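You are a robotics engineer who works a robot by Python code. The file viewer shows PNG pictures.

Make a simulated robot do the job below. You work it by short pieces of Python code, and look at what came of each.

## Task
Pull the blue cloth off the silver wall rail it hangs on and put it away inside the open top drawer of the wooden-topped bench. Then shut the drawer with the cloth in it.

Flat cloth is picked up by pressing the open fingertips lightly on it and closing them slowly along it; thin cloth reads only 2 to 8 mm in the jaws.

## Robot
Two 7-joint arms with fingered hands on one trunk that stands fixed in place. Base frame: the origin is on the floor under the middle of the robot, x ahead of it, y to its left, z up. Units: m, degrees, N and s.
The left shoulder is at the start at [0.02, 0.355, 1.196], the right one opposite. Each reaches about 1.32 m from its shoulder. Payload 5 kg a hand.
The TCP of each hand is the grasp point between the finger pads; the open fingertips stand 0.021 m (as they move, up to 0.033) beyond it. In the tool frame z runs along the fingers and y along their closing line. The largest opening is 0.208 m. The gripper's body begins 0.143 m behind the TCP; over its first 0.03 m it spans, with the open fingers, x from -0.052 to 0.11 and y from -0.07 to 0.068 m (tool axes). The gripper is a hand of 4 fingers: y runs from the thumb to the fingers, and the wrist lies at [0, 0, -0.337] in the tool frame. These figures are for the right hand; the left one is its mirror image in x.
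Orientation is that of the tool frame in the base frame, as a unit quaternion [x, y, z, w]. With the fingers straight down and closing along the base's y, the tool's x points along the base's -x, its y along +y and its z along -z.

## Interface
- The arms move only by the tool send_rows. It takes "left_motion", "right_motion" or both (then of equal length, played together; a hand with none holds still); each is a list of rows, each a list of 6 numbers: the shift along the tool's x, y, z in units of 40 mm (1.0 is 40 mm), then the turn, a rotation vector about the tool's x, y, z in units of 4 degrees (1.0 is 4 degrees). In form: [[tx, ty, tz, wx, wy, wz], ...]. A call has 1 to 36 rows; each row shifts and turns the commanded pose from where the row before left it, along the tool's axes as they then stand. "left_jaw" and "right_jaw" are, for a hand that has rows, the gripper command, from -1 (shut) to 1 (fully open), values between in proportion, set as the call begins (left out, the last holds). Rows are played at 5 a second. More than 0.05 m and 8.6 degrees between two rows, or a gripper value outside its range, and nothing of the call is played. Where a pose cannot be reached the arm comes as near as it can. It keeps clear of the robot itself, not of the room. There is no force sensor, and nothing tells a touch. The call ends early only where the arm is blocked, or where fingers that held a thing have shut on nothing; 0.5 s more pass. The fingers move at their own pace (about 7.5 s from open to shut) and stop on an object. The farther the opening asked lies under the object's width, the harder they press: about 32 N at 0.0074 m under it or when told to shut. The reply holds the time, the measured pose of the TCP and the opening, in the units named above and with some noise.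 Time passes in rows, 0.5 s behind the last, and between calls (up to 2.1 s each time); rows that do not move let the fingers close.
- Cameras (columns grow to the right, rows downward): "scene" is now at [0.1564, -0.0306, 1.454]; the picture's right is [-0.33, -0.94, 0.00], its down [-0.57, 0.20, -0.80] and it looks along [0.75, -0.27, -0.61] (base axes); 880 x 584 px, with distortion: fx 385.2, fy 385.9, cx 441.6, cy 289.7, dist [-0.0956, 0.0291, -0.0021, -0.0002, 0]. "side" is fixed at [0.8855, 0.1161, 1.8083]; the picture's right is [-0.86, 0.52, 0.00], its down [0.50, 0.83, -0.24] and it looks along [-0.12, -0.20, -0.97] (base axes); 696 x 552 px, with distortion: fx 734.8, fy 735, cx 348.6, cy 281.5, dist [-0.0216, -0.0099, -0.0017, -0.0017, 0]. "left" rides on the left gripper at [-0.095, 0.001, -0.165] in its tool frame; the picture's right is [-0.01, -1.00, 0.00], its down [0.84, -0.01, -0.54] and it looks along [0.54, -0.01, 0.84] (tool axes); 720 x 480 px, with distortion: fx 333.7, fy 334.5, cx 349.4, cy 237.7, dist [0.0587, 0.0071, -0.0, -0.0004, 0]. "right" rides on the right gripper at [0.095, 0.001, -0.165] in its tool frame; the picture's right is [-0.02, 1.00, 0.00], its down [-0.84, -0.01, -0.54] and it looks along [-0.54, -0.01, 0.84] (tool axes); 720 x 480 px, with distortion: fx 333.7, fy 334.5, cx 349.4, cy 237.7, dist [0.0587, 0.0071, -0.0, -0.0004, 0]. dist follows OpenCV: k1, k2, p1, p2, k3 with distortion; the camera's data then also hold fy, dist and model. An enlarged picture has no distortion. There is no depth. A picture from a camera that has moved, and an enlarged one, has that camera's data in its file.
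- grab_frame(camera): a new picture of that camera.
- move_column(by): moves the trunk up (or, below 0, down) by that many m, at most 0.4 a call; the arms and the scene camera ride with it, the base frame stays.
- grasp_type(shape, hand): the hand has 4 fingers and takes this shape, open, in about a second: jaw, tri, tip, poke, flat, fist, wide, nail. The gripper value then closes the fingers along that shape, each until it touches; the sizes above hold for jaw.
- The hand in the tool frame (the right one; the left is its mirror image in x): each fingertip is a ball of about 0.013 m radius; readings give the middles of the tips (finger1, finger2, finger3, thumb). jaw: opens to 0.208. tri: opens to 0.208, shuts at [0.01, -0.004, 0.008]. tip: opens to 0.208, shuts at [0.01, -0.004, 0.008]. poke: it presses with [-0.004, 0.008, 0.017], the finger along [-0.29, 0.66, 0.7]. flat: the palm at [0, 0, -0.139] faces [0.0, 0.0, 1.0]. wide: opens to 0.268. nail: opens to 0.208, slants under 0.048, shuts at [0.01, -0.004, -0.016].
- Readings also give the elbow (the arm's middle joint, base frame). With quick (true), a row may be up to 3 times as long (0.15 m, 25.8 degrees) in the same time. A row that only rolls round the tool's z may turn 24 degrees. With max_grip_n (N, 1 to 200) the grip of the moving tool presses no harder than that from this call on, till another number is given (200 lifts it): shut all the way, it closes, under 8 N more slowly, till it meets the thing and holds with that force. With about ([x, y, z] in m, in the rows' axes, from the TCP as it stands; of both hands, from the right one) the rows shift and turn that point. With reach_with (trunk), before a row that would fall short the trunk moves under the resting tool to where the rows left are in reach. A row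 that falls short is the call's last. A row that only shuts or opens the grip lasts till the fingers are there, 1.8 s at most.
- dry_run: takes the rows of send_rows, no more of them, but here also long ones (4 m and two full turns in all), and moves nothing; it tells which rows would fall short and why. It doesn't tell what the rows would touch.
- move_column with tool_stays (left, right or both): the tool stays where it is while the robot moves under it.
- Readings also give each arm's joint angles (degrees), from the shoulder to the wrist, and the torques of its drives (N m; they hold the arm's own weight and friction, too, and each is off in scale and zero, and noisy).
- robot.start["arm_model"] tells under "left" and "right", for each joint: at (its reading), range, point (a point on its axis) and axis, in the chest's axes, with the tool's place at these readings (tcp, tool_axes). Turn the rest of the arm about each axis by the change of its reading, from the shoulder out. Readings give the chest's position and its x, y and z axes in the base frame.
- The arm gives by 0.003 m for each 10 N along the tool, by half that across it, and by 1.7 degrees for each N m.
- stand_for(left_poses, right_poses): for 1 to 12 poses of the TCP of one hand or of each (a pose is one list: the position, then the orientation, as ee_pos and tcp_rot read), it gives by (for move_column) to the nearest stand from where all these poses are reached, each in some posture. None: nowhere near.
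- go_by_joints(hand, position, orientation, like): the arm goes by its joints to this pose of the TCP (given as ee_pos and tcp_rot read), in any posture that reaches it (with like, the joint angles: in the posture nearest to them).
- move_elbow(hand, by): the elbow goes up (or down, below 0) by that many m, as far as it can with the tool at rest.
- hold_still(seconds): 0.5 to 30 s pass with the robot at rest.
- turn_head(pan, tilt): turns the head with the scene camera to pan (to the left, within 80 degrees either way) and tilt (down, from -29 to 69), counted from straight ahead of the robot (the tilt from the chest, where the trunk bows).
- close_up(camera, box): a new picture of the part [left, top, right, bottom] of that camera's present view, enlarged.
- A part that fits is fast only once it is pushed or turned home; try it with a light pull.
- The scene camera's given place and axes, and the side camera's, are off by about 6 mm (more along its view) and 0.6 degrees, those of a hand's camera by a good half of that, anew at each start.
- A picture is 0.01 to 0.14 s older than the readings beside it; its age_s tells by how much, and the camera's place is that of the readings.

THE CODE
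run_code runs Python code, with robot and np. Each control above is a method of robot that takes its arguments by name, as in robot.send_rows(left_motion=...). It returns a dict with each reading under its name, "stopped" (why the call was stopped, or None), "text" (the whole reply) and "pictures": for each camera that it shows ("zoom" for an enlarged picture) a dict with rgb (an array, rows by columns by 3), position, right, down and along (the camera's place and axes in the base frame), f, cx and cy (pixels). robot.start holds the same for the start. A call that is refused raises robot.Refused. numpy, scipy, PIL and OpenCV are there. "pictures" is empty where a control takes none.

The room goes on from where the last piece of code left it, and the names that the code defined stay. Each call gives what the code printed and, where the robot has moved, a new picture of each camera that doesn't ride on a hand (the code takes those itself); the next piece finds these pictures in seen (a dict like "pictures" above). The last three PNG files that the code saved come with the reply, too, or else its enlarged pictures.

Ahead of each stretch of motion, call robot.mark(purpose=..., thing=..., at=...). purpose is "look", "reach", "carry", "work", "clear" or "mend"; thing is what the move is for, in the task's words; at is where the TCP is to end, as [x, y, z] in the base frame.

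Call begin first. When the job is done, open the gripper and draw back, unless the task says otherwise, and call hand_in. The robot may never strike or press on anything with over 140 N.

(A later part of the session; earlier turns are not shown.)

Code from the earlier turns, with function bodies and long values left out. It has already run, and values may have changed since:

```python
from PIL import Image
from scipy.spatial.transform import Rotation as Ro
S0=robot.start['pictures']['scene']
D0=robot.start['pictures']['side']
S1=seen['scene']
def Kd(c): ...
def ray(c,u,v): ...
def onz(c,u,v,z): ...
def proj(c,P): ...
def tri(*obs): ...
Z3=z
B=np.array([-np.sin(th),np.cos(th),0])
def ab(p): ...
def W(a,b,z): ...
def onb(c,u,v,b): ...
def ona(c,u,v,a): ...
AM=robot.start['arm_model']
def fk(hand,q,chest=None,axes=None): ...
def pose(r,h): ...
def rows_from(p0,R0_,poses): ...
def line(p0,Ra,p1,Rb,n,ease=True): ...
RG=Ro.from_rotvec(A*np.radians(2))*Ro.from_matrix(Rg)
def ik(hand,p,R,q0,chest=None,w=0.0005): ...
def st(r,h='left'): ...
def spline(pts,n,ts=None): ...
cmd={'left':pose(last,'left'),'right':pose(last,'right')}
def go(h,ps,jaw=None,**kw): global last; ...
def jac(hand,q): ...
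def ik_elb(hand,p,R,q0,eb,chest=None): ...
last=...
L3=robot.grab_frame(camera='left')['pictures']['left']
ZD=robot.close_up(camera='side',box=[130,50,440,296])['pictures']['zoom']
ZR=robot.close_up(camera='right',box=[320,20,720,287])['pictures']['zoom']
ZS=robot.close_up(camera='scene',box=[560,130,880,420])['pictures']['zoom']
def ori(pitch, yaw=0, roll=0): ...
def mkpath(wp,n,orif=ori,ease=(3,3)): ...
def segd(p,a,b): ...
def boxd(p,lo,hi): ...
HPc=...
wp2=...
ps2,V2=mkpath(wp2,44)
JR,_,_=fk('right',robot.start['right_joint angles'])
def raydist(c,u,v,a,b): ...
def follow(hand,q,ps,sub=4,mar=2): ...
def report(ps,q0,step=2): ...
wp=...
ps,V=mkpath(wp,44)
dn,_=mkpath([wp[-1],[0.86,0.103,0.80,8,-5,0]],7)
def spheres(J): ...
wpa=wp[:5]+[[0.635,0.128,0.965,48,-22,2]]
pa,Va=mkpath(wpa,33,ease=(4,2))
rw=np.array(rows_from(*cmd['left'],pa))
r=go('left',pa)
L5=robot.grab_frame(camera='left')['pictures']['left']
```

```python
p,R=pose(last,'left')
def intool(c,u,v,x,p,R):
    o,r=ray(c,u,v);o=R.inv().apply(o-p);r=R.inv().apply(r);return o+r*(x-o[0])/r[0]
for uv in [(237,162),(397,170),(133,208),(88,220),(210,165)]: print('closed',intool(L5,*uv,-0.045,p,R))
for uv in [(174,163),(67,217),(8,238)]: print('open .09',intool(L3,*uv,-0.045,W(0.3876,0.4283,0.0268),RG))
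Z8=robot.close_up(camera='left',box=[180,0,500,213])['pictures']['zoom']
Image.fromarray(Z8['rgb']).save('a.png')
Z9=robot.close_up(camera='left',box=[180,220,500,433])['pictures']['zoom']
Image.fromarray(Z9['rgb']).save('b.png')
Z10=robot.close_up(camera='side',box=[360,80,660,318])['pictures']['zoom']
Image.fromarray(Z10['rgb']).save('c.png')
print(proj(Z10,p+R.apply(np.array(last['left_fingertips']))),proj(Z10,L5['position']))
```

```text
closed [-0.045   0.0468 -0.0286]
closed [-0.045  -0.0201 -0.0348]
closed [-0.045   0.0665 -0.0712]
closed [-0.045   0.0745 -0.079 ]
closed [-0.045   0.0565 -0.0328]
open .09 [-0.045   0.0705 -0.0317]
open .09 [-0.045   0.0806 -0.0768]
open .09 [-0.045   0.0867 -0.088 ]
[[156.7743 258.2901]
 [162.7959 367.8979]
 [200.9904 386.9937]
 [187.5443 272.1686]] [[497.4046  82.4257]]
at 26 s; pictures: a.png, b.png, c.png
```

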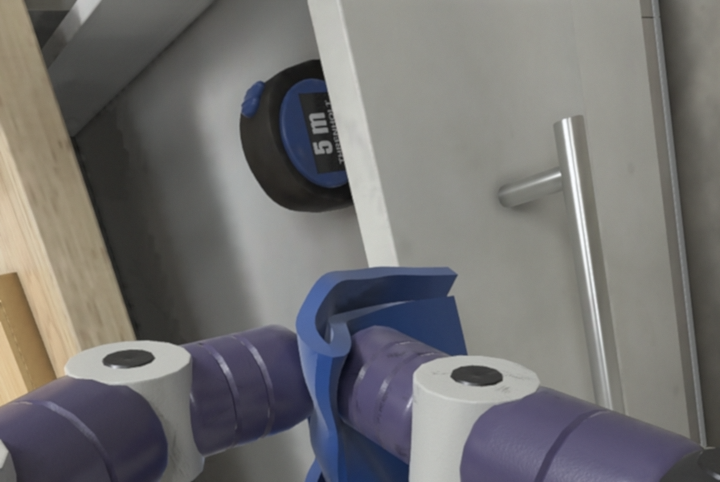

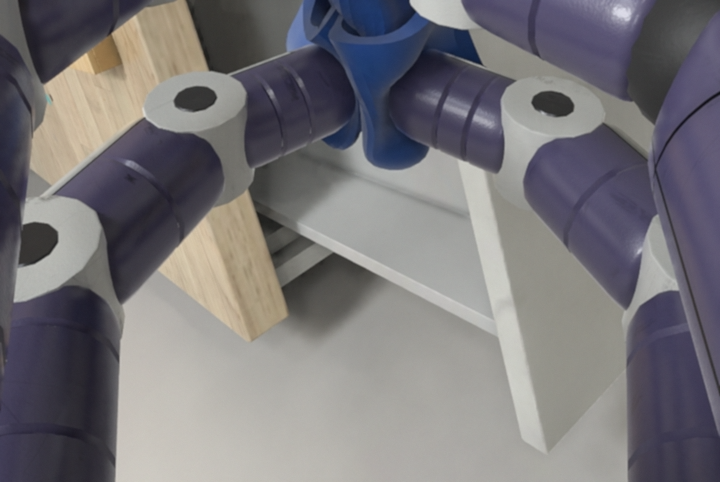

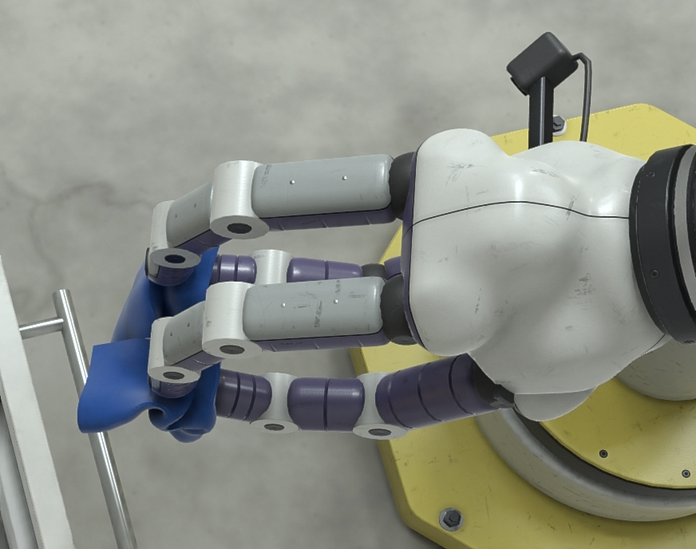

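```python
def sh(c,d):
    c=dict(c);c['position']=np.array(c['position'])+d;return c
dS=0.008*B
ZDs,Z3s,D0s=sh(ZD,dS),sh(Z3,dS),sh(D0,dS)
F=dict(handleR=((ZDs,573,348),(Z8,568,120)),handleR2=((ZR,476,45),(Z8,568,120)),postR=((ZDs,534,388),(Z8,505,196)),button=((ZDs,291,303),(Z8,252,99)),button2=((ZR,294,305),(Z8,252,99)),
 frontL_outer=((Z3s,678,470),(Z9,547,452)),frontL_inner=((Z3s,646,476),(Z9,524,440)),benchc=((ZS,578,42),(Z9,251,341)),benchc_low=((ZS,556,68),(Z9,288,316)))
for k,o in F.items():
    p_,e=tri(*o);print(k,ab(p_),e)
print('floor line',ab(onb(Z8,215,2,-0.105)),ab(onb(Z9,400,195,0.375)), 'side top',ab(onb(Z9,400,283,0.375)))
print('tape',ab(ona(Z8,310,211,0.835)),ab(ona(Z8,240,130,0.86)))
print('rail',ab(tri((D0s,521,486),(S0,178,262),(S1,711,85))[0]),ab(onz(D0s,690,446,1.13)))
qn=np.array(last['left_joint angles'],float)
HPc=np.array([[sx*0.045,sy*0.035,0.021] for sx in(-1,1) for sy in(-1,1)]+[[sx*0.045,sy*0.066,-0.025] for sx in(-1,1) for sy in(-1,1)]+[[sx*0.048,sy*0.085,-0.07] for sx in(-1,1) for sy in(-1,1)]+[[sx*0.056,sy*0.074,-0.17] for sx in(-1,1) for sy in(-1,1)]+[[-0.115,0,-0.165]])
wb=[wpa[-1],[0.73,0.115,0.985,42,-12,2],[0.82,0.11,0.945,28,-3,1],[0.852,0.11,0.88,18,0,0],[0.865,0.11,0.815,14,0,0]]
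pb,Vb=mkpath(wb,16)
Q=report(pb,qn,2)
```

```text
handleR [0.6751 0.0413 0.8048] [0.0047, 0.0047]
handleR2 [0.6836 0.0329 0.7917] [0.0029, 0.0029]
postR [0.7072 0.0614 0.8087] [0.006, 0.006]
button [ 0.844  -0.0224  0.8263] [0.0026, 0.0026]
button2 [ 0.8529 -0.0303  0.8177] [0.0037, 0.0037]
frontL_outer [0.7219 0.4312 0.8612] [0.0066, 0.0066]
frontL_inner [0.7385 0.4309 0.862 ] [0.005, 0.005]
benchc [1.0008 0.4552 0.9018] [0.0022, 0.0022]
benchc_low [0.9993 0.4548 0.8665] [0.0025, 0.0025]
floor line [ 0.9352 -0.105   0.7723] [0.9332 0.375  0.7698] side top [0.8478 0.375  0.846 ]
tape [0.835  0.0328 0.8156] [ 0.86   -0.015   0.8286]
rail [0.6748 0.4289 1.1283] [0.5091 0.443  1.13  ]
0 [0.642 0.127 0.968] [  30.  -10.  -33.  126.    8. -109.    5.] elb [0.21 0.32 0.78] rail 0.107 drawer 0.082 err 0.000
2 [0.675 0.122 0.979] [  34.  -12.  -33.  121.    5. -109.    7.] elb [0.24 0.31 0.8 ] rail 0.119 drawer 0.073 err 0.000
4 [0.726 0.115 0.985] [  39.  -16.  -32.  111.    1. -110.   11.] elb [0.28 0.29 0.84] rail 0.121 drawer 0.070 err 0.000
6 [0.773 0.112 0.975] [  45.  -19.  -31.   99.   -0. -111.   13.] elb [0.31 0.27 0.88] rail 0.103 drawer 0.062 err 0.000
8 [0.814 0.11  0.95 ] [  51.  -21.  -29.   85.    1. -110.   17.] elb [0.34 0.27 0.92] rail 0.084 drawer 0.061 err 0.000
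10 [0.841 0.11  0.912] [  56.  -21.  -29.   73.    6. -109.   21.] elb [0.36 0.27 0.96] rail 0.066 drawer 0.043 err 0.000
12 [0.857 0.11  0.86 ] [  58.  -21.  -30.   62.   10. -105.   22.] elb [0.37 0.28 0.98] rail 0.057 drawer 0.030 err 0.000
14 [0.864 0.11  0.823] [  59.  -21.  -30.   57.   12. -102.   22.] elb [0.37 0.28 0.98] rail 0.056 drawer 0.019 err 0.000
15 [0.865 0.11  0.815] [  59.  -21.  -30.   56.   12. -102.   22.] elb [0.37 0.28 0.98] rail 0.056 drawer 0.021 err 0.000
at 26 s; pictures: none, as the robot has not moved
```

```python
r=go('left',pb[:8])
if r['left_joint angles'][1]<-17 and not r['stopped']:
    r=go('left',pb[8:12])
L6=robot.grab_frame(camera='left')['pictures']['left']
Image.fromarray(L6['rgb']).save('a.png')
```

```text
t 30.1 stop None | tcp [0.794  0.1106 0.9647] open 0.0058 elbow [0.3567 0.3773 0.9418] 
  q [56.8, -8.6, -42.8, 92.1, 19.8, -108.2, 31.7] tau [60.48, -16.72, 14.97, 17.93, -1.53, 2.31, 0.06] chest [0.0014, 0.0001, 1.1953] 
  tips [[-0.03, 0.0255, 0.0064], [0.0282, 0.0158, 0.005], [0.0288, -0.0169, 0.0044], [-0.0292, -0.0013, 0.0069]]
at 31 s; pictures: scene, side, a.png
```

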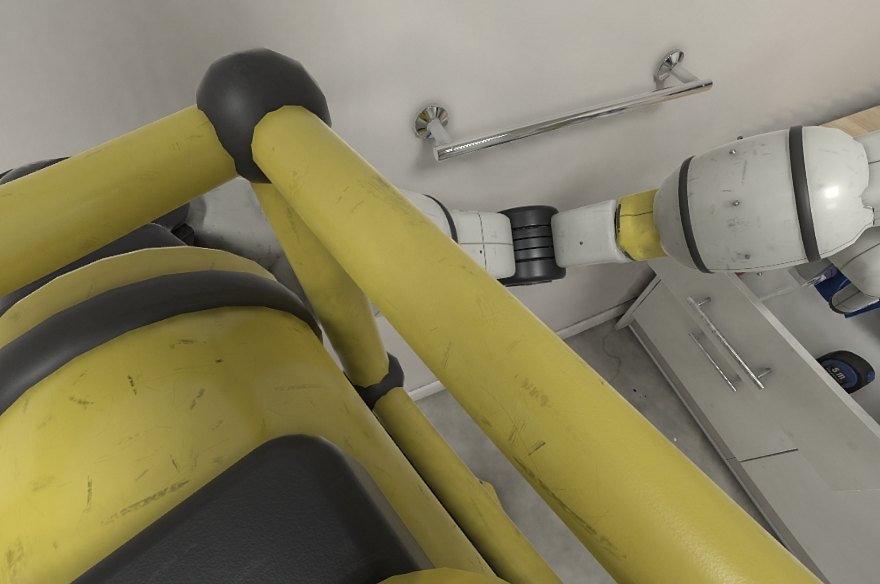

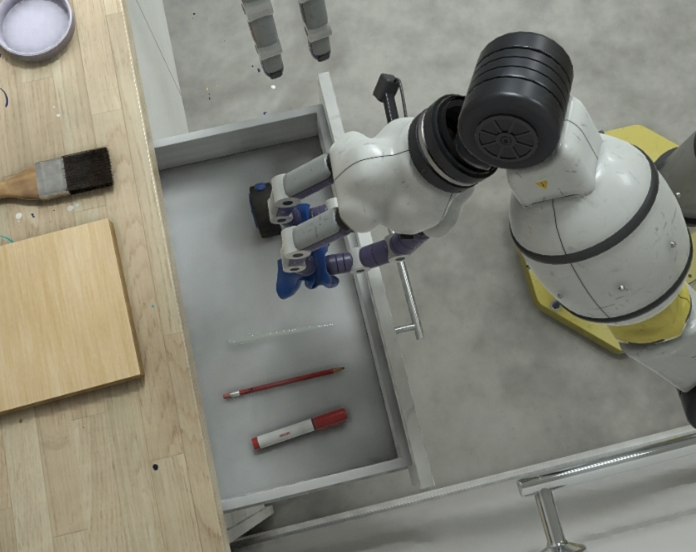

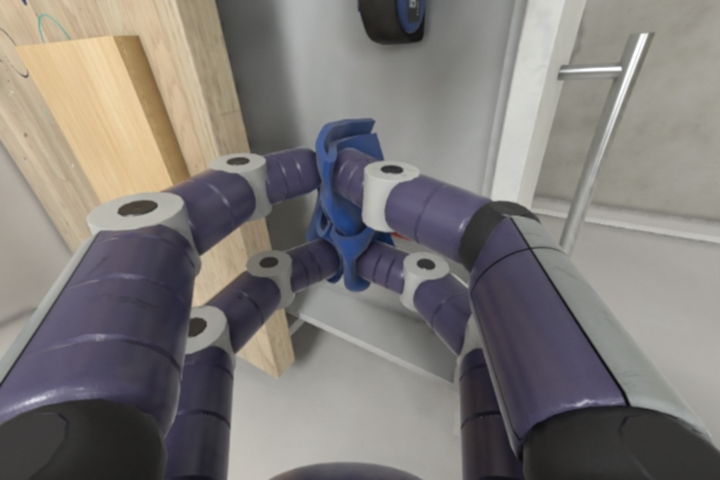

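```python
import copy
AM=copy.deepcopy(robot.start['arm_model']);AM['left']['range'][1][0]=-10.3
qn=np.array(last['left_joint angles'],float)
J,_,_=fk('left',qn);print('now',min(segd(p,W(0.23,0.426,1.13),W(0.67,0.426,1.13))-r-0.011 for p,r in spheres(J)),Vb[7])
print('bench edge',ab(ona(L6,232,70,0.973)),ab(ona(L6,192,70,0.973)),ab(tri((L6,278,378),(Z9,251,341))[0]),ab(tri((L6,295,361),(Z9,288,316))[0]))
def linetri(o1,o2):
    # edge along b: intersect two rays in the a-z plane
    (p1,r1),(p2,r2)=ray(*o1),ray(*o2);p1,r1,p2,r2=[ab(x)[[0,2]] for x in (p1,r1,p2,r2)]
    s=np.linalg.solve(np.stack([r1,-r2],1),p2-p1);return p1+s[0]*r1
print('bench low edge',linetri((L6,232,70),(D0,166,210)),'front outer top',linetri((L6,561,50),(Z8,368,130)),'inner',linetri((L6,521,50),(Z8,335,130)))
print('handle',ab(tri((L6,640,34),(Z8,568,120))[0]),ab(tri((L6,559,72),(Z8,505,196))[0]))
print('tape near',ab(onz(L6,392,45,0.775)),ab(onz(L6,392,45,0.80)))
for pitch,roll in ((14,0),(14,-10),(18,-10),(18,-15),(20,-15),(22,-15),(18,-20)):
    w=[list(Vb[7]),[0.84,0.11,0.92,(Vb[7][3]+pitch)/2-2,-2,roll*.7],[0.868,0.11,0.815,pitch,0,roll]]
    pc,Vc=mkpath(w,10)
    print(pitch,roll);Q=report(pc,qn,5)
```

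```text
now 0.03655659098545114 [ 0.7956  0.1107  0.9635 32.9653 -5.3822  1.4278]
bench edge [0.973  0.0414 0.8758] [0.973  0.0378 0.915 ] [0.9871 0.4472 0.905 ] [0.9837 0.4456 0.8708]
bench low edge [0.9708 0.8775] front outer top [0.7189 0.867 ] inner [0.7381 0.8665]
handle [0.6861 0.0359 0.7924] [0.7231 0.055  0.7932]
tape near [0.8645 0.0322 0.775 ] [0.8518 0.0312 0.8   ]
14 0
0 [0.8   0.111 0.961] [  58.   -8.  -44.   90.   22. -108.   33.] elb [0.36 0.38 0.95] rail 0.031 drawer 0.059 err 0.000
5 [0.854 0.11  0.888] [ 70.  -8. -55.  65.  42. -99.  38.] elb [0.4  0.39 1.05] rail -0.033 drawer 0.041 err 0.000
9 [0.868 0.11  0.815] [ 74.  -8. -67.  55.  53. -90.  39.] elb [0.41 0.39 1.07] rail -0.049 drawer 0.024 err 0.000
14 -10
0 [0.8   0.111 0.961] [  58.   -8.  -43.   91.   22. -107.   32.] elb [0.36 0.38 0.95] rail 0.033 drawer 0.060 err 0.000
5 [0.852 0.11  0.891] [ 65.  -8. -44.  68.  39. -99.  32.] elb [0.39 0.39 1.  ] rail -0.004 drawer 0.042 err 0.000
9 [0.868 0.11  0.815] [ 65.  -8. -49.  58.  44. -92.  31.] elb [0.39 0.39 1.01] rail -0.007 drawer 0.022 err 0.000
18 -10
0 [0.8   0.111 0.961] [  57.   -8.  -43.   91.   22. -107.   32.] elb [0.36 0.38 0.95] rail 0.034 drawer 0.059 err 0.000
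5 [0.853 0.11  0.89 ] [ 62.  -8. -43.  71.  35. -99.  31.] elb [0.38 0.39 0.98] rail 0.009 drawer 0.040 err 0.000
9 [0.868 0.11  0.815] [ 61.  -8. -45.  64.  37. -92.  30.] elb [0.38 0.38 0.97] rail 0.015 drawer 0.018 err 0.000
18 -15
0 [0.8   0.111 0.962] [  57.   -8.  -43.   91.   22. -107.   32.] elb [0.36 0.38 0.95] rail 0.035 drawer 0.060 err 0.000
5 [0.851 0.11  0.893] [ 60.  -8. -39.  73.  36. -98.  29.] elb [0.37 0.39 0.97] rail 0.019 drawer 0.041 err 0.000
9 [0.868 0.11  0.815] [ 59.  -8. -40.  65.  38. -92.  26.] elb [0.37 0.38 0.96] rail 0.028 drawer 0.017 err 0.000
20 -15
0 [0.8   0.111 0.962] [  57.   -8.  -43.   91.   22. -107.   32.] elb [0.36 0.38 0.95] rail 0.035 drawer 0.060 err 0.000
5 [0.852 0.11  0.892] [ 59.  -8. -38.  74.  34. -98.  28.] elb [0.37 0.38 0.96] rail 0.025 drawer 0.039 err 0.000
9 [0.868 0.11  0.815] [ 57.  -8. -39.  67.  36. -91.  26.] elb [0.36 0.38 0.94] rail 0.037 drawer 0.016 err 0.000
22 -15
0 [0.8   0.111 0.962] [  57.   -8.  -43.   91.   21. -107.   32.] elb [0.36 0.38 0.95] rail 0.035 drawer 0.060 err 0.000
5 [0.852 0.11  0.892] [ 58.  -8. -38.  76.  33. -97.  28.] elb [0.36 0.38 0.95] rail 0.031 drawer 0.036 err 0.000
9 [0.868 0.11  0.815] [ 55.  -8. -38.  70.  33. -91.  25.] elb [0.35 0.38 0.93] rail 0.046 drawer 0.014 err 0.000
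18 -20
0 [0.799 0.111 0.962] [  57.   -8.  -42.   91.   22. -107.   32.] elb [0.36 0.38 0.95] rail 0.035 drawer 0.060 err 0.000
5 [0.85  0.11  0.896] [ 59.  -8. -35.  74.  37. -98.  26.] elb [0.37 0.39 0.96] rail 0.028 drawer 0.041 err 0.000
9 [0.868 0.11  0.815] [ 57.  -8. -36.  65.  39. -91.  23.] elb [0.36 0.38 0.94] rail 0.038 drawer 0.017 err 0.000
at 31 s; pictures: none, as the robot has not moved
```

```python
w=[list(Vb[7]),[0.842,0.105,0.925,29,-2,-11],[0.872,0.101,0.865,25,0,-15],[0.882,0.10,0.817,23,0,-16]]
pc,Vc=mkpath(w,11,ease=(2,3))
Q=report(pc,qn,2)
d=robot.dry_run(left_motion=rows_from(*cmd['left'],pc))['text'];print(d)
rail=min(min(segd(p,W(0.23,0.426,1.13),W(0.67,0.426,1.13))-r-0.011 for p,r in spheres(fk('left',q)[0])) for q in Q)
if rail>0.028 and d.startswith('every'):
    r=go('left',pc)
L7=robot.grab_frame(camera='left')['pictures']['left']
Image.fromarray(L7['rgb']).save('a.png')
Z11=robot.close_up(camera='side',box=[140,160,440,398])['pictures']['zoom']
Image.fromarray(Z11['rgb']).save('b.png')
```

```text
0 [0.8   0.11  0.962] [  57.   -8.  -42.   91.   21. -107.   32.] elb [0.36 0.38 0.94] rail 0.037 drawer 0.060 err 0.000
2 [0.823 0.107 0.946] [  56.   -8.  -39.   87.   26. -102.   29.] elb [0.36 0.38 0.94] rail 0.039 drawer 0.056 err 0.000
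4 [0.847 0.104 0.919] [ 57.  -8. -38.  81.  30. -98.  28.] elb [0.36 0.38 0.94] rail 0.038 drawer 0.046 err 0.000
6 [0.868 0.101 0.876] [ 57.  -8. -38.  74.  33. -93.  27.] elb [0.36 0.38 0.95] rail 0.036 drawer 0.027 err 0.000
8 [0.879 0.1   0.836] [ 57.  -8. -39.  69.  35. -89.  26.] elb [0.36 0.38 0.94] rail 0.037 drawer 0.024 err 0.000
10 [0.882 0.1   0.817] [ 57.  -8. -40.  67.  35. -88.  25.] elb [0.36 0.38 0.94] rail 0.039 drawer 0.026 err 0.000
10 [0.882 0.1   0.817] [ 57.  -8. -40.  67.  35. -88.  25.] elb [0.36 0.38 0.94] rail 0.039 drawer 0.026 err 0.000
every row is in reach
left fingertips at the last pose, as now bent (base frame): [[0.886, -0.198, 0.827], [0.899, -0.143, 0.812], [0.87, -0.133, 0.8], [0.862, -0.19, 0.819]]
t 37.5 stop None | tcp [0.8815 0.1009 0.8179] open 0.0057 elbow [0.3494 0.3546 0.9282] 
  q [54.0, -11.1, -34.1, 67.8, 29.4, -90.0, 21.9] tau [66.48, -17.93, 10.76, 24.58, 0.26, 2.18, 0.18] chest [0.0013, -0.0, 1.1953] 
  tips [[-0.03, 0.0255, 0.0064], [0.0282, 0.0158, 0.005], [0.0288, -0.0169, 0.0044], [-0.0292, -0.0013, 0.0069]]
at 40 s; pictures: scene, side, a.png, b.png
```

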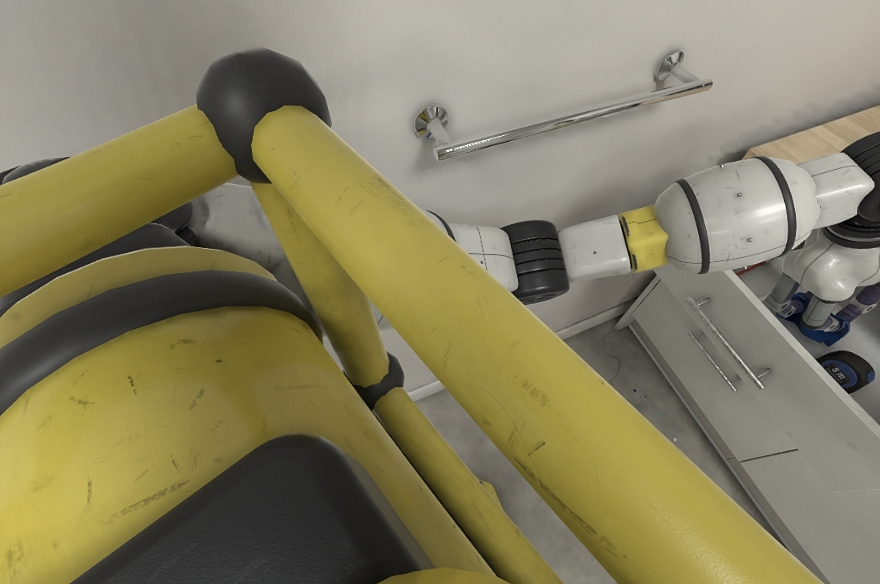

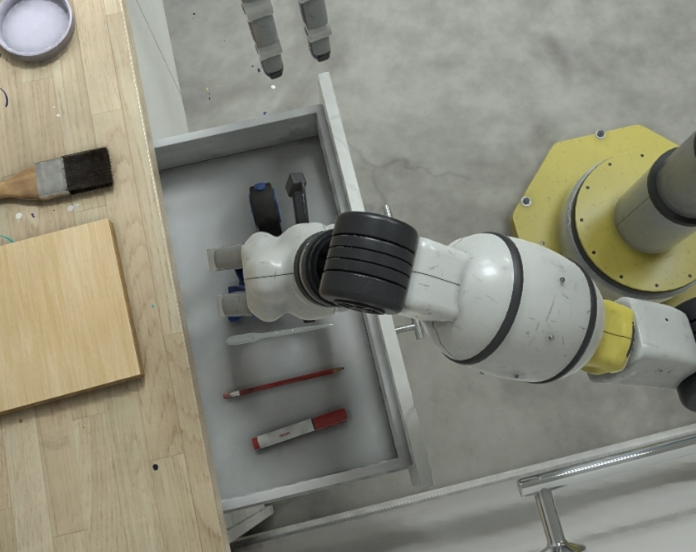

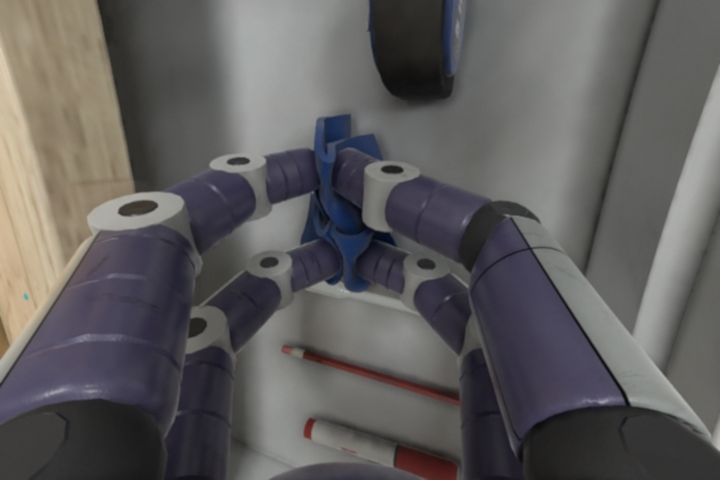

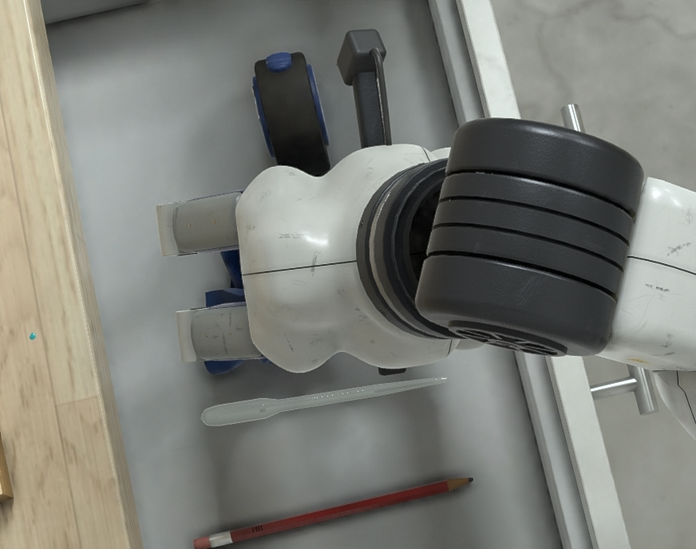

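```python
print(ab(tri((L7,282,348),(Z3s,197,265))[0]),ab(tri((L7,306,428),(Z3s,264,374))[0]))
Z12=robot.close_up(camera='scene',box=[740,270,880,400])['pictures']['zoom']
Image.fromarray(Z12['rgb']).save('a.png')
Z13=robot.close_up(camera='left',box=[200,90,530,320])['pictures']['zoom']
Image.fromarray(Z13['rgb']).save('b.png')
```

```text
[0.9682 0.2476 0.7578] [0.9413 0.3237 0.7623]
at 40 s; pictures: a.png, b.png
```

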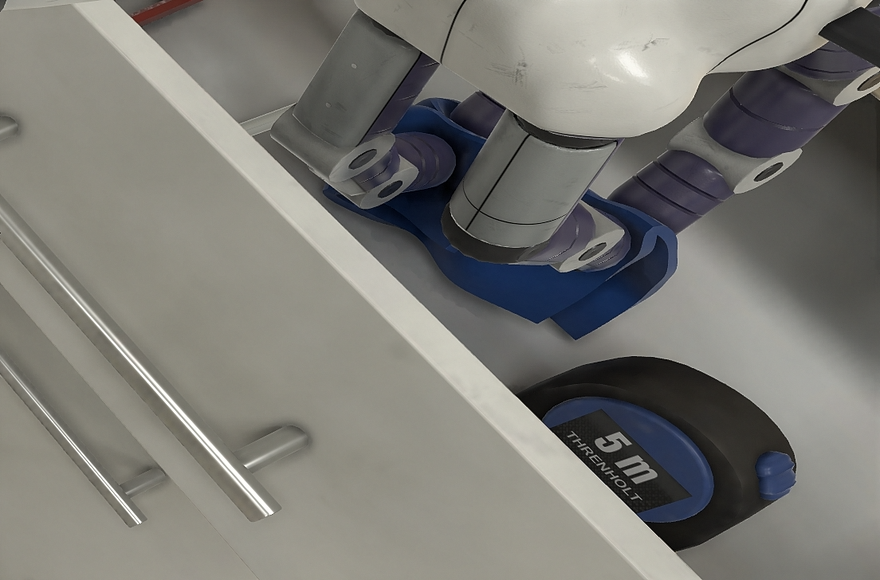

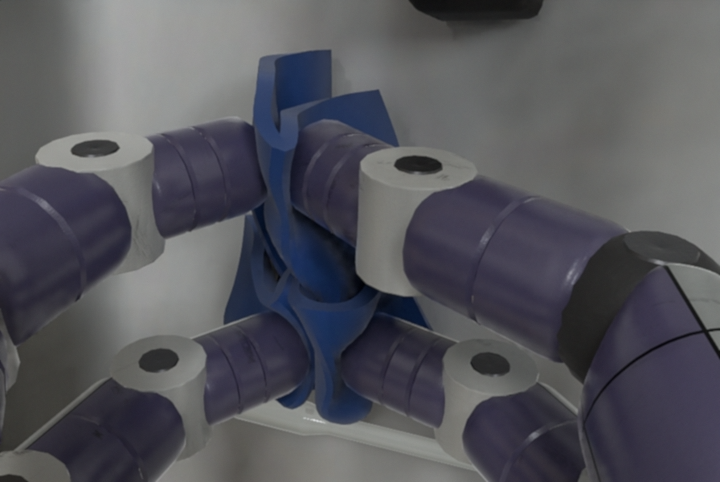

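```python
robot.mark(purpose="clear",thing="blue cloth",at=[float(x) for x in W(0.80,0.11,0.95)])
Rc=cmd['left'][1]
r=go('left',[(W(0.882,0.099,z),Rc) for z in (0.811,0.807,0.806,0.806,0.806,0.806)],jaw=-0.38)
L8=robot.grab_frame(camera='left')['pictures']['left']
Image.fromarray(L8['rgb']).save('a.png')
Image.fromarray(robot.close_up(camera='scene',box=[740,270,880,400])['pictures']['zoom']['rgb']).save('b.png')
```

```text
t 42.0 stop None | tcp [0.8809 0.0989 0.8086] open 0.0657 elbow [0.3477 0.3547 0.924 ] 
  q [53.7, -11.2, -34.3, 67.3, 29.2, -89.5, 21.8] tau [61.93, -16.69, 10.43, 20.66, 0.45, 0.82, 0.17] chest [0.001, 0.0001, 1.1953] 
  tips [[-0.0293, 0.0454, 0.0079], [0.0286, 0.0456, 0.008], [0.0291, -0.044, 0.0083], [-0.0291, -0.0444, 0.0083]]
at 42 s; pictures: scene, side, a.png, b.png
```

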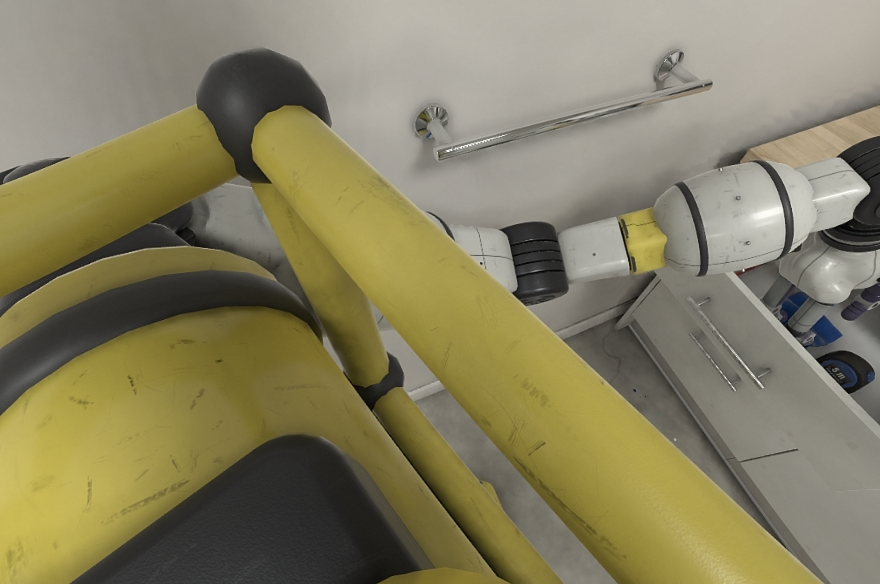

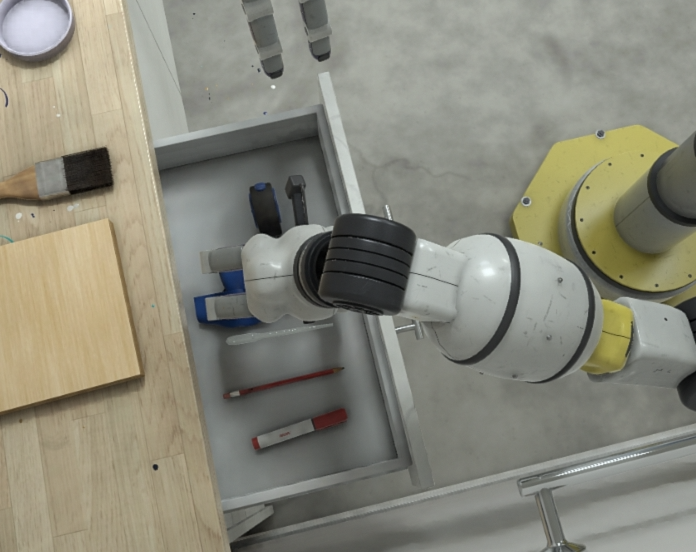

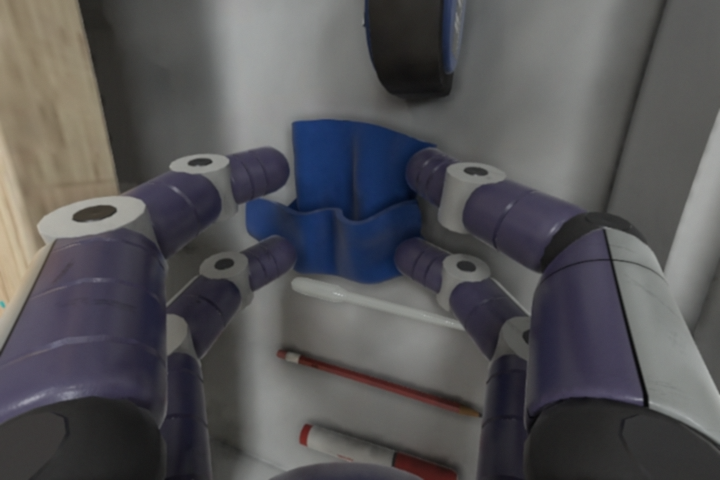

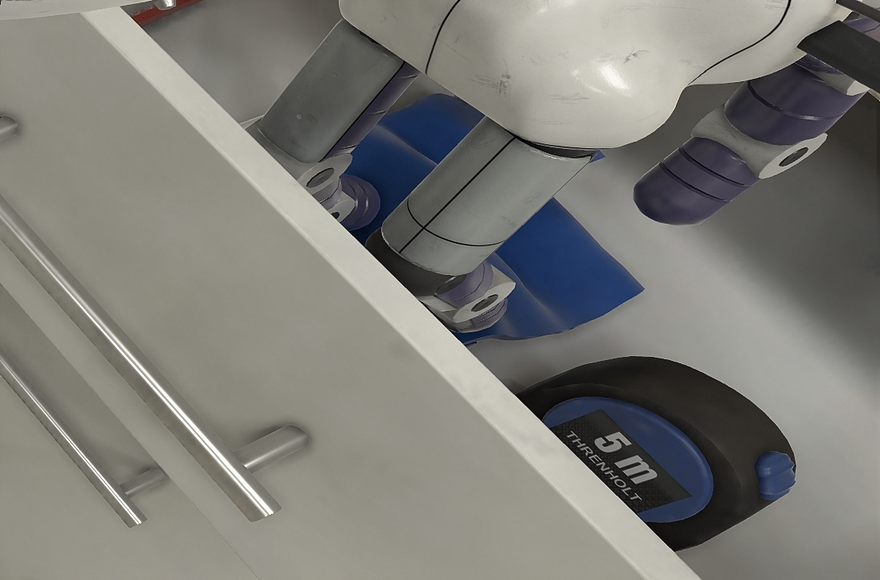

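```python
qn=np.array(last['left_joint angles'],float)
w1=[[0.882,0.099,0.806,23,0,-16],[0.876,0.101,0.865,25,0,-15],[0.845,0.105,0.93,30,-2,-12],[0.775,0.113,0.972,39,-4,-7]]
p1,V1=mkpath(w1,9,ease=(2,1))
w2=[w1[-1],[0.67,0.124,0.955,52,-4,-3],[0.615,0.133,0.875,66,-2,0],[0.622,0.135,0.80,75,0,0]]
p2,V2=mkpath(w2,14,ease=(1,2))
Q=report(p1+p2,qn,2)
print(robot.dry_run(left_motion=rows_from(*cmd['left'],p1+p2+[(W(0.94,0.135,0.80),ori(75))]))['text'])
r=go('left',p1)
L9=robot.grab_frame(camera='left')['pictures']['left']
Image.fromarray(L9['rgb']).save('a.png')
```

```text
0 [0.882 0.099 0.817] [ 56.  -8. -40.  68.  35. -88.  25.] elb [0.36 0.38 0.94] rail 0.040 drawer 0.027 err 0.000
2 [0.876 0.101 0.867] [ 58.  -8. -39.  72.  34. -91.  28.] elb [0.36 0.39 0.95] rail 0.031 drawer 0.031 err 0.000
4 [0.851 0.104 0.922] [ 58.  -6. -40.  81.  33. -95.  30.] elb [0.36 0.4  0.95] rail 0.028 drawer 0.051 err 0.000
6 [0.814 0.109 0.956] [ 57.  -4. -42.  92.  30. -99.  33.] elb [0.35 0.42 0.94] rail 0.036 drawer 0.059 err 0.000
8 [0.775 0.113 0.972] [  54.   -1.  -44.  102.   27. -101.   36.] elb [0.34 0.44 0.92] rail 0.048 drawer 0.059 err 0.000
10 [0.736 0.117 0.97 ] [  51.    1.  -46.  110.   23. -102.   38.] elb [0.32 0.45 0.89] rail 0.063 drawer 0.053 err 0.000
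12 [0.691 0.121 0.962] [  47.    4.  -50.  120.   16. -101.   41.] elb [0.28 0.47 0.86] rail 0.078 drawer 0.050 err 0.000
14 [0.657 0.126 0.948] [ 43.   8. -55. 127.   8. -99.  44.] elb [0.25 0.49 0.84] rail 0.092 drawer 0.062 err 0.000
16 [0.626 0.13  0.912] [ 37.  12. -61. 131.  -4. -94.  48.] elb [0.2  0.51 0.8 ] rail 0.127 drawer 0.064 err 0.000
18 [0.615 0.133 0.869] [ 32.  16. -67. 130. -17. -86.  53.] elb [0.15 0.53 0.78] rail 0.159 drawer 0.049 err 0.000
20 [0.617 0.135 0.824] [ 28.  18. -71. 126. -28. -78.  60.] elb [0.11 0.54 0.76] rail 0.171 drawer 0.038 err 0.000
22 [0.622 0.135 0.8  ] [ 26.  19. -72. 123. -34. -74.  64.] elb [0.09 0.54 0.76] rail 0.176 drawer 0.020 err 0.000
22 [0.622 0.135 0.8  ] [ 26.  19. -72. 123. -34. -74.  64.] elb [0.09 0.54 0.76] rail 0.176 drawer 0.020 err 0.000
every row is in reach
left fingertips at the last pose, as now bent (base frame): [[0.948, -0.179, 0.841], [0.965, -0.123, 0.841], [0.943, -0.117, 0.755], [0.926, -0.172, 0.754]]
t 44.4 stop None | tcp [0.7743 0.1128 0.9729] open 0.0658 elbow [0.3266 0.4036 0.8963] 
  q [50.6, -4.9, -39.8, 102.2, 21.4, -102.8, 30.9] tau [56.62, -15.95, 14.55, 17.72, -1.38, 2.73, 0.02] chest [0.0013, 0.0, 1.1966] 
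  tips [[-0.0293, 0.0454, 0.0079], [0.0286, 0.0456, 0.008], [0.0286, -0.0445, 0.0081], [-0.0291, -0.0444, 0.0083]]
at 44 s; pictures: scene, side, a.png
```

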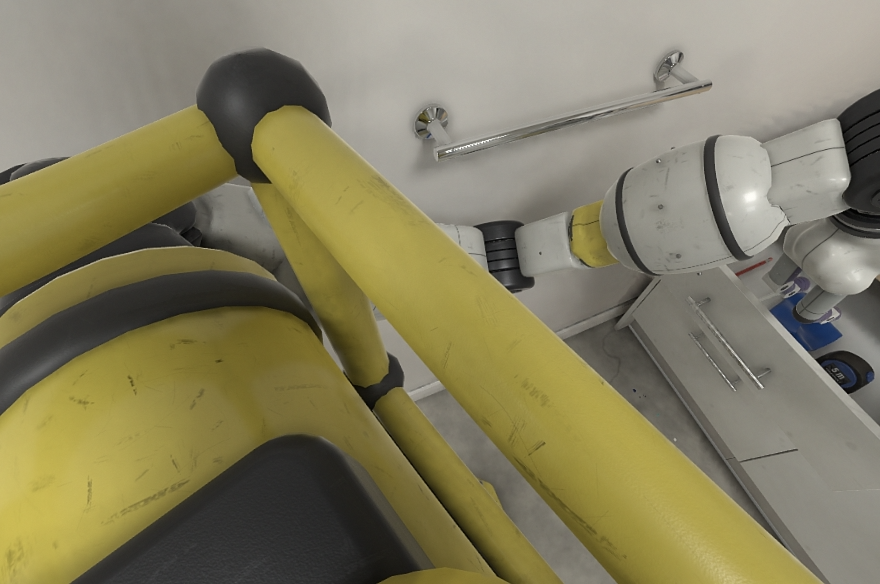

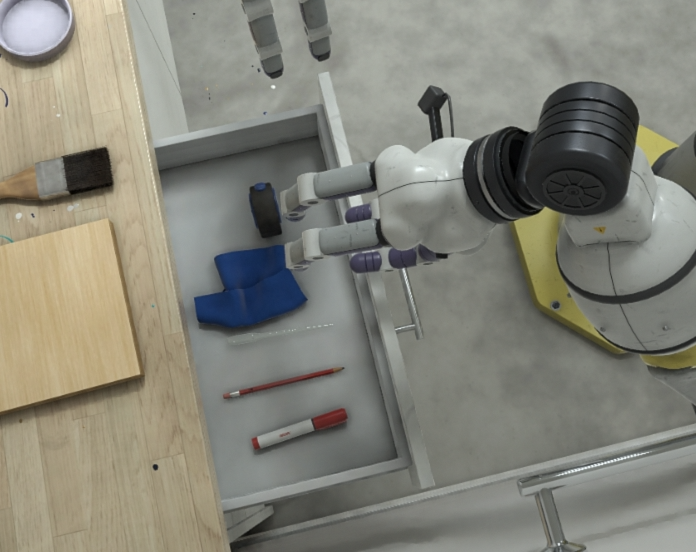

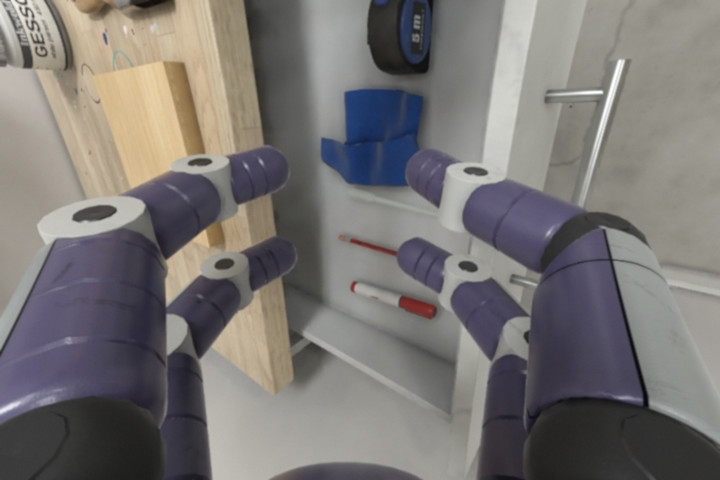

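```python
qn=np.array(last['left_joint angles'],float)
print('handle',[ (ab(x[0]),x[1]) for x in (tri((L9,620,60),(Z8,568,120),(L6,640,34)),tri((L9,620,60),(Z8,568,120),(L6,640,34),(ZR,476,45)))])
print('bar',linetri((L9,598,150),(Z8,590,280)),linetri((L6,600,150),(Z8,590,280)))
AM['left']['range'][1][0]=-23
HPo=np.array([[sx*0.045,sy*0.058,0.015] for sx in(-1,1) for sy in(-1,1)]+[[sx*0.045,sy*0.078,-0.028] for sx in(-1,1) for sy in(-1,1)]+[[sx*0.048,sy*0.09,-0.075] for sx in(-1,1) for sy in(-1,1)])
for tg,o in (([0.61,0.135,0.89],(62,-4,0)),([0.60,0.135,0.87],(66,-3,0)),([0.61,0.135,0.91],(60,-4,0))):
  for eb in (0.26,):
    q,e=ik_elb('left',W(*tg),ori(*o),qn,eb);print(tg,eb,q.round(1),e)
    for s in np.linspace(0,1,7):
        J,t,T=fk('left',qn+(q-qn)*s)
        hp=[ab(x) for x in HPo@T.T+t]
        dd=min(min(boxd(x,[0.716,-0.18,0.73],[0.74,0.43,0.87]),boxd(x,[0.675,0.03,0.785],[0.72,0.24,0.805])) for x in hp)
        print('   ',ab(t),ab(J[3]),round(dd,3))
    p3,_=mkpath([tg+list(o),[0.615,0.135,0.825,73,0,0],[0.645,0.135,0.80,76,0,0]],7)
    p4=line(*p3[-1],W(0.93,0.135,0.80),p3[-1][1],8)
    AM['left']['range'][1][0]=-13
    report(p3+p4,q,3)
    AM['left']['range'][1][0]=-23
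```

```text
handle [(array([0.6856, 0.0357, 0.7929]), [0.0009, 0.0008, 0.0016]), (array([0.6849, 0.0348, 0.7898]), [0.0003, 0.0022, 0.0028, 0.0044])]
bar [0.6823 0.7985] [0.6855 0.794 ]
[0.61, 0.135, 0.89] 0.26 [  4.4  -9.9 -40.4 132.4 -20.2 -81.    8.8] 5.574284624192112e-10
    [0.7739 0.1139 0.9708] [0.3263 0.402  0.8957] 0.048
    [0.7562 0.0996 0.9398] [0.286  0.382  0.8444] 0.015
    [0.7338 0.0909 0.9172] [0.2395 0.3601 0.7996] 0.002
    [0.7076 0.0892 0.9021] [0.1877 0.3366 0.7623] 0.024
    [0.6781 0.0956 0.8935] [0.1318 0.3119 0.733 ] 0.031
    [0.6456 0.1108 0.8899] [0.0727 0.2862 0.7122] 0.048
    [0.61  0.135 0.89 ] [0.0118 0.26   0.7003] 0.08
0 [0.61  0.135 0.883] [  3.  -9. -41. 132. -21. -78.  10.] elb [-0.    0.26  0.7 ] rail 0.225 drawer 0.059 err 0.000
3 [0.614 0.135 0.829] [ -5.  -4. -43. 127. -32. -57.  20.] elb [-0.08  0.29  0.69] rail 0.246 drawer 0.044 err 0.000
6 [0.645 0.135 0.8  ] [ -5.  -3. -41. 120. -34. -47.  25.] elb [-0.08  0.29  0.69] rail 0.246 drawer 0.009 err 0.000
9 [0.744 0.135 0.8  ] [  5.  -7. -38. 109. -31. -46.  25.] elb [0.01 0.29 0.7 ] rail 0.221 drawer 0.000 err 0.000
12 [0.872 0.135 0.8  ] [ 18. -11. -35.  92. -28. -42.  28.] elb [0.12 0.29 0.73] rail 0.188 drawer 0.000 err 0.000
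14 [0.93  0.135 0.8  ] [ 25. -11. -36.  83. -28. -40.  34.] elb [0.18 0.3  0.76] rail 0.169 drawer 0.002 err 0.000
[0.6, 0.135, 0.87] 0.26 [ -1.5  -8.  -41.2 132.5 -23.6 -71.3  10.1] 3.1226173148220244e-12
    [0.7739 0.1139 0.9708] [0.3263 0.402  0.8957] 0.048
    [0.7589 0.0994 0.9317] [0.2796 0.3828 0.8378] 0.006
    [0.737  0.0905 0.9028] [0.2251 0.3612 0.7883] 0.0
    [0.7095 0.0888 0.8832] [0.1641 0.3377 0.7483] 0.019
    [0.6771 0.0953 0.8721] [0.0982 0.3127 0.7186] 0.011
    [0.6405 0.1108 0.8681] [0.0288 0.2866 0.7   ] 0.043
    [0.6   0.135 0.87 ] [-0.0423  0.26    0.6928] 0.083
0 [0.6   0.135 0.865] [ -2.  -8. -41. 132. -25. -69.  11.] elb [-0.05  0.26  0.69] rail 0.239 drawer 0.062 err 0.000
3 [0.616 0.135 0.823] [ -7.  -5. -41. 126. -32. -53.  19.] elb [-0.1   0.27  0.69] rail 0.251 drawer 0.038 err 0.000
6 [0.645 0.135 0.8  ] [ -6.  -5. -40. 120. -34. -46.  23.] elb [-0.09  0.28  0.69] rail 0.249 drawer 0.009 err 0.000
9 [0.744 0.135 0.8  ] [  4.  -8. -37. 109. -30. -45.  23.] elb [0.   0.27 0.7 ] rail 0.224 drawer 0.000 err 0.000
12 [0.872 0.135 0.8  ] [ 18. -11. -35.  92. -28. -42.  28.] elb [0.12 0.29 0.73] rail 0.188 drawer 0.000 err 0.000
14 [0.93  0.135 0.8  ] [ 25. -11. -36.  83. -28. -40.  34.] elb [0.18 0.3  0.76] rail 0.169 drawer 0.002 err 0.000
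[0.61, 0.135, 0.91] 0.26 [  8.2 -11.  -40.5 132.9 -19.3 -87.3   9. ] 1.0532132493213733e-13
    [0.7739 0.1139 0.9708] [0.3263 0.402  0.8957] 0.048
    [0.7542 0.1    0.9454] [0.29   0.3814 0.8486] 0.021
    [0.7308 0.0916 0.9275] [0.2485 0.3593 0.8071] 0.006
    [0.7044 0.09   0.9164] [0.2024 0.3359 0.7719] 0.029
    [0.6755 0.0963 0.9107] [0.1527 0.3113 0.7434] 0.05
    [0.6441 0.1112 0.909 ] [0.1001 0.2859 0.722 ] 0.064
    [0.61  0.135 0.91 ] [0.0457 0.26   0.7082] 0.091
0 [0.61  0.135 0.902] [  7. -10. -41. 133. -20. -84.  10.] elb [0.03 0.27 0.7 ] rail 0.216 drawer 0.069 err 0.000
3 [0.614 0.135 0.835] [ -3.  -3. -44. 127. -31. -60.  22.] elb [-0.07  0.3   0.69] rail 0.241 drawer 0.047 err 0.000
6 [0.645 0.135 0.8  ] [ -3.  -2. -43. 120. -35. -49.  28.] elb [-0.07  0.31  0.69] rail 0.242 drawer 0.009 err 0.000
9 [0.744 0.135 0.8  ] [  6.  -5. -40. 109. -31. -47.  28.] elb [0.02 0.3  0.7 ] rail 0.218 drawer 0.000 err 0.000
12 [0.872 0.135 0.8  ] [ 19. -10. -36.  92. -28. -42.  30.] elb [0.13 0.29 0.73] rail 0.186 drawer 0.000 err 0.000
14 [0.93  0.135 0.8  ] [ 25. -11. -36.  83. -28. -40.  34.] elb [0.18 0.3  0.76] rail 0.169 drawer 0.002 err 0.000
at 44 s; pictures: none, as the robot has not moved
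```

```python
for tg,o,eb in (([0.62,0.14,0.96],(53,-6,0),0.29),([0.62,0.14,0.975],(54,-6,0),0.30),([0.63,0.14,0.97],(52,-4,0),0.29)):
    q,e=ik_elb('left',W(*tg),ori(*o),qn,eb);print(tg,eb,q.round(1),e)
    out=[]
    for s in np.linspace(0,1,13):
        J,t,T=fk('left',qn+(q-qn)*s)
        hp=[ab(x) for x in HPo@T.T+t]
        out.append(min(min(boxd(x,[0.716,-0.18,0.73],[0.74,0.43,0.87]),boxd(x,[0.675,0.03,0.785],[0.72,0.24,0.805])) for x in hp))
    print(np.round(out,3))
    p3,_=mkpath([tg+list(o),[0.605,0.137,0.89,64,-3,0],[0.612,0.135,0.825,75,0,0],[0.642,0.135,0.799,80,0,0]],12)
    p4=line(*p3[-1],W(0.93,0.135,0.797),p3[-1][1],8)
    AM['left']['range'][1][0]=-11
    report(p3+p4,q,4)
    AM['left']['range'][1][0]=-23
```

```text
[0.62, 0.14, 0.96] 0.29 [  22.6  -11.7  -38.4  131.4  -10.2 -104.9   11.8] 7.151279401328735e-14
[0.048 0.044 0.04  0.037 0.036 0.04  0.047 0.056 0.067 0.079 0.091 0.105
 0.119]
0 [0.618 0.14  0.955] [  23.   -9.  -40.  132.   -9. -104.   15.] elb [0.16 0.31 0.75] rail 0.152 drawer 0.101 err 0.000
4 [0.605 0.137 0.893] [ 12.  -0. -47. 133. -19. -84.  22.] elb [0.05 0.36 0.7 ] rail 0.203 drawer 0.068 err 0.000
8 [0.615 0.135 0.819] [  2.   6. -51. 125. -37. -58.  37.] elb [-0.05  0.39  0.69] rail 0.230 drawer 0.039 err 0.000
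12 [0.666 0.135 0.799] [  4.   5. -49. 117. -41. -49.  43.] elb [-0.03  0.38  0.69] rail 0.224 drawer 0.010 err 0.000
16 [0.83  0.135 0.798] [ 19.  -2. -45.  97. -35. -44.  45.] elb [0.11 0.36 0.72] rail 0.186 drawer 0.004 err 0.000
19 [0.93  0.135 0.797] [ 27.  -6. -42.  82. -34. -38.  47.] elb [0.19 0.34 0.76] rail 0.163 drawer 0.005 err 0.000
[0.62, 0.14, 0.975] 0.3 [  24.5  -11.   -39.   131.9   -9.3 -105.8   13.3] 2.983994176496245e-14
[0.048 0.045 0.043 0.041 0.042 0.046 0.053 0.062 0.072 0.084 0.096 0.109
 0.123]
0 [0.618 0.14  0.969] [  25.   -9.  -40.  132.   -9. -105.   16.] elb [0.17 0.32 0.75] rail 0.147 drawer 0.107 err 0.000
4 [0.605 0.137 0.898] [ 13.  -0. -47. 133. -18. -86.  23.] elb [0.06 0.36 0.7 ] rail 0.199 drawer 0.070 err 0.000
8 [0.614 0.135 0.82 ] [  3.   7. -51. 125. -37. -59.  38.] elb [-0.05  0.39  0.69] rail 0.228 drawer 0.040 err 0.000
12 [0.666 0.135 0.799] [  5.   6. -49. 117. -41. -50.  44.] elb [-0.03  0.39  0.69] rail 0.223 drawer 0.010 err 0.000
16 [0.83  0.135 0.798] [ 19.  -1. -45.  97. -35. -44.  45.] elb [0.11 0.37 0.72] rail 0.185 drawer 0.004 err 0.000
19 [0.93  0.135 0.797] [ 28.  -6. -43.  82. -34. -38.  48.] elb [0.19 0.35 0.76] rail 0.162 drawer 0.005 err 0.000
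[0.63, 0.14, 0.97] 0.29 [  25.6  -12.4  -38.8  129.4  -10.9 -107.3   14. ] 1.0473693981907961e-13
[0.048 0.045 0.043 0.041 0.041 0.044 0.05  0.058 0.068 0.078 0.09  0.103
 0.116]
0 [0.627 0.14  0.965] [  27.   -9.  -41.  130.   -9. -107.   18.] elb [0.19 0.32 0.76] rail 0.148 drawer 0.099 err 0.000
4 [0.605 0.137 0.898] [ 15.   1. -48. 133. -18. -87.  25.] elb [0.07 0.37 0.71] rail 0.194 drawer 0.071 err 0.000
8 [0.614 0.135 0.82 ] [  5.   8. -53. 125. -37. -60.  40.] elb [-0.04  0.4   0.69] rail 0.224 drawer 0.040 err 0.000
12 [0.666 0.135 0.799] [  6.   7. -51. 117. -41. -51.  46.] elb [-0.02  0.4   0.69] rail 0.219 drawer 0.010 err 0.000
16 [0.83  0.135 0.798] [ 20.  -0. -47.  97. -35. -45.  47.] elb [0.12 0.38 0.73] rail 0.181 drawer 0.004 err 0.000
19 [0.93  0.135 0.797] [ 29.  -5. -45.  82. -34. -39.  50.] elb [0.19 0.36 0.76] rail 0.159 drawer 0.005 err 0.000
at 44 s; pictures: none, as the robot has not moved
```

```python
tg,o=[0.62,0.14,0.965],(53,-6,0)
q,e=ik_elb('left',W(*tg),ori(*o),qn,0.29)
robot.mark(purpose="reach",thing="handle of the top drawer",at=[float(x) for x in W(0.64,0.135,0.802)])
last=robot.go_by_joints(hand='left',position=[float(x) for x in W(*tg)],orientation=[float(x) for x in ori(*o).as_quat()],like=[float(x) for x in q])
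st(last);cmd['left']=(W(*tg),ori(*o))
p3,_=mkpath([tg+list(o),[0.603,0.137,0.89,62,-3,0],[0.61,0.135,0.827,70,0,0],[0.638,0.135,0.802,74,0,0]],11,ease=(2,2))
AM['left']['range'][1][0]=-11
Q=report(p3,last['left_joint angles'],3)
if not last['stopped'] and max(fk('left',q)[0][3]@B for q in Q)<0.405:
    r=go('left',p3,jaw=-1)
L10=robot.grab_frame(camera='left')['pictures']['left']
Image.fromarray(L10['rgb']).save('a.png')
```

```text
t 45.5 stop stopped (left hand): the arm was blocked; the commanded pose is now the measured one | tcp [0.7664 0.1127 0.982 ] open 0.0658 elbow [0.3311 0.4179 0.9038] 
  q [51.9, -2.8, -42.9, 104.8, 21.4, -102.4, 34.5] tau [59.18, -11.92, 15.61, 15.99, -1.7, 2.74, 0.11] chest [-0.0007, -0.0006, 1.1954] 
  tips [[-0.0293, 0.0454, 0.0079], [0.0286, 0.0456, 0.008], [0.0286, -0.0445, 0.0081], [-0.0291, -0.0444, 0.0083]]
0 [0.617 0.14  0.959] [  41.    7.  -53.  132.    7. -105.   41.] elb [0.24 0.48 0.82] rail 0.087 drawer 0.103 err 0.000
3 [0.604 0.138 0.907] [ 34.  12. -60. 134.  -6. -96.  46.] elb [0.18 0.51 0.79] rail 0.129 drawer 0.078 err 0.000
6 [0.606 0.135 0.848] [ 28.  16. -67. 130. -21. -84.  53.] elb [0.12 0.52 0.76] rail 0.169 drawer 0.058 err 0.000
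9 [0.631 0.135 0.806] [ 25.  18. -70. 123. -31. -74.  60.] elb [0.1  0.53 0.75] rail 0.176 drawer 0.016 err 0.000
10 [0.638 0.135 0.802] [ 25.  18. -70. 122. -32. -73.  61.] elb [0.1  0.53 0.75] rail 0.176 drawer 0.010 err 0.000
at 46 s; pictures: scene, side, a.png
```

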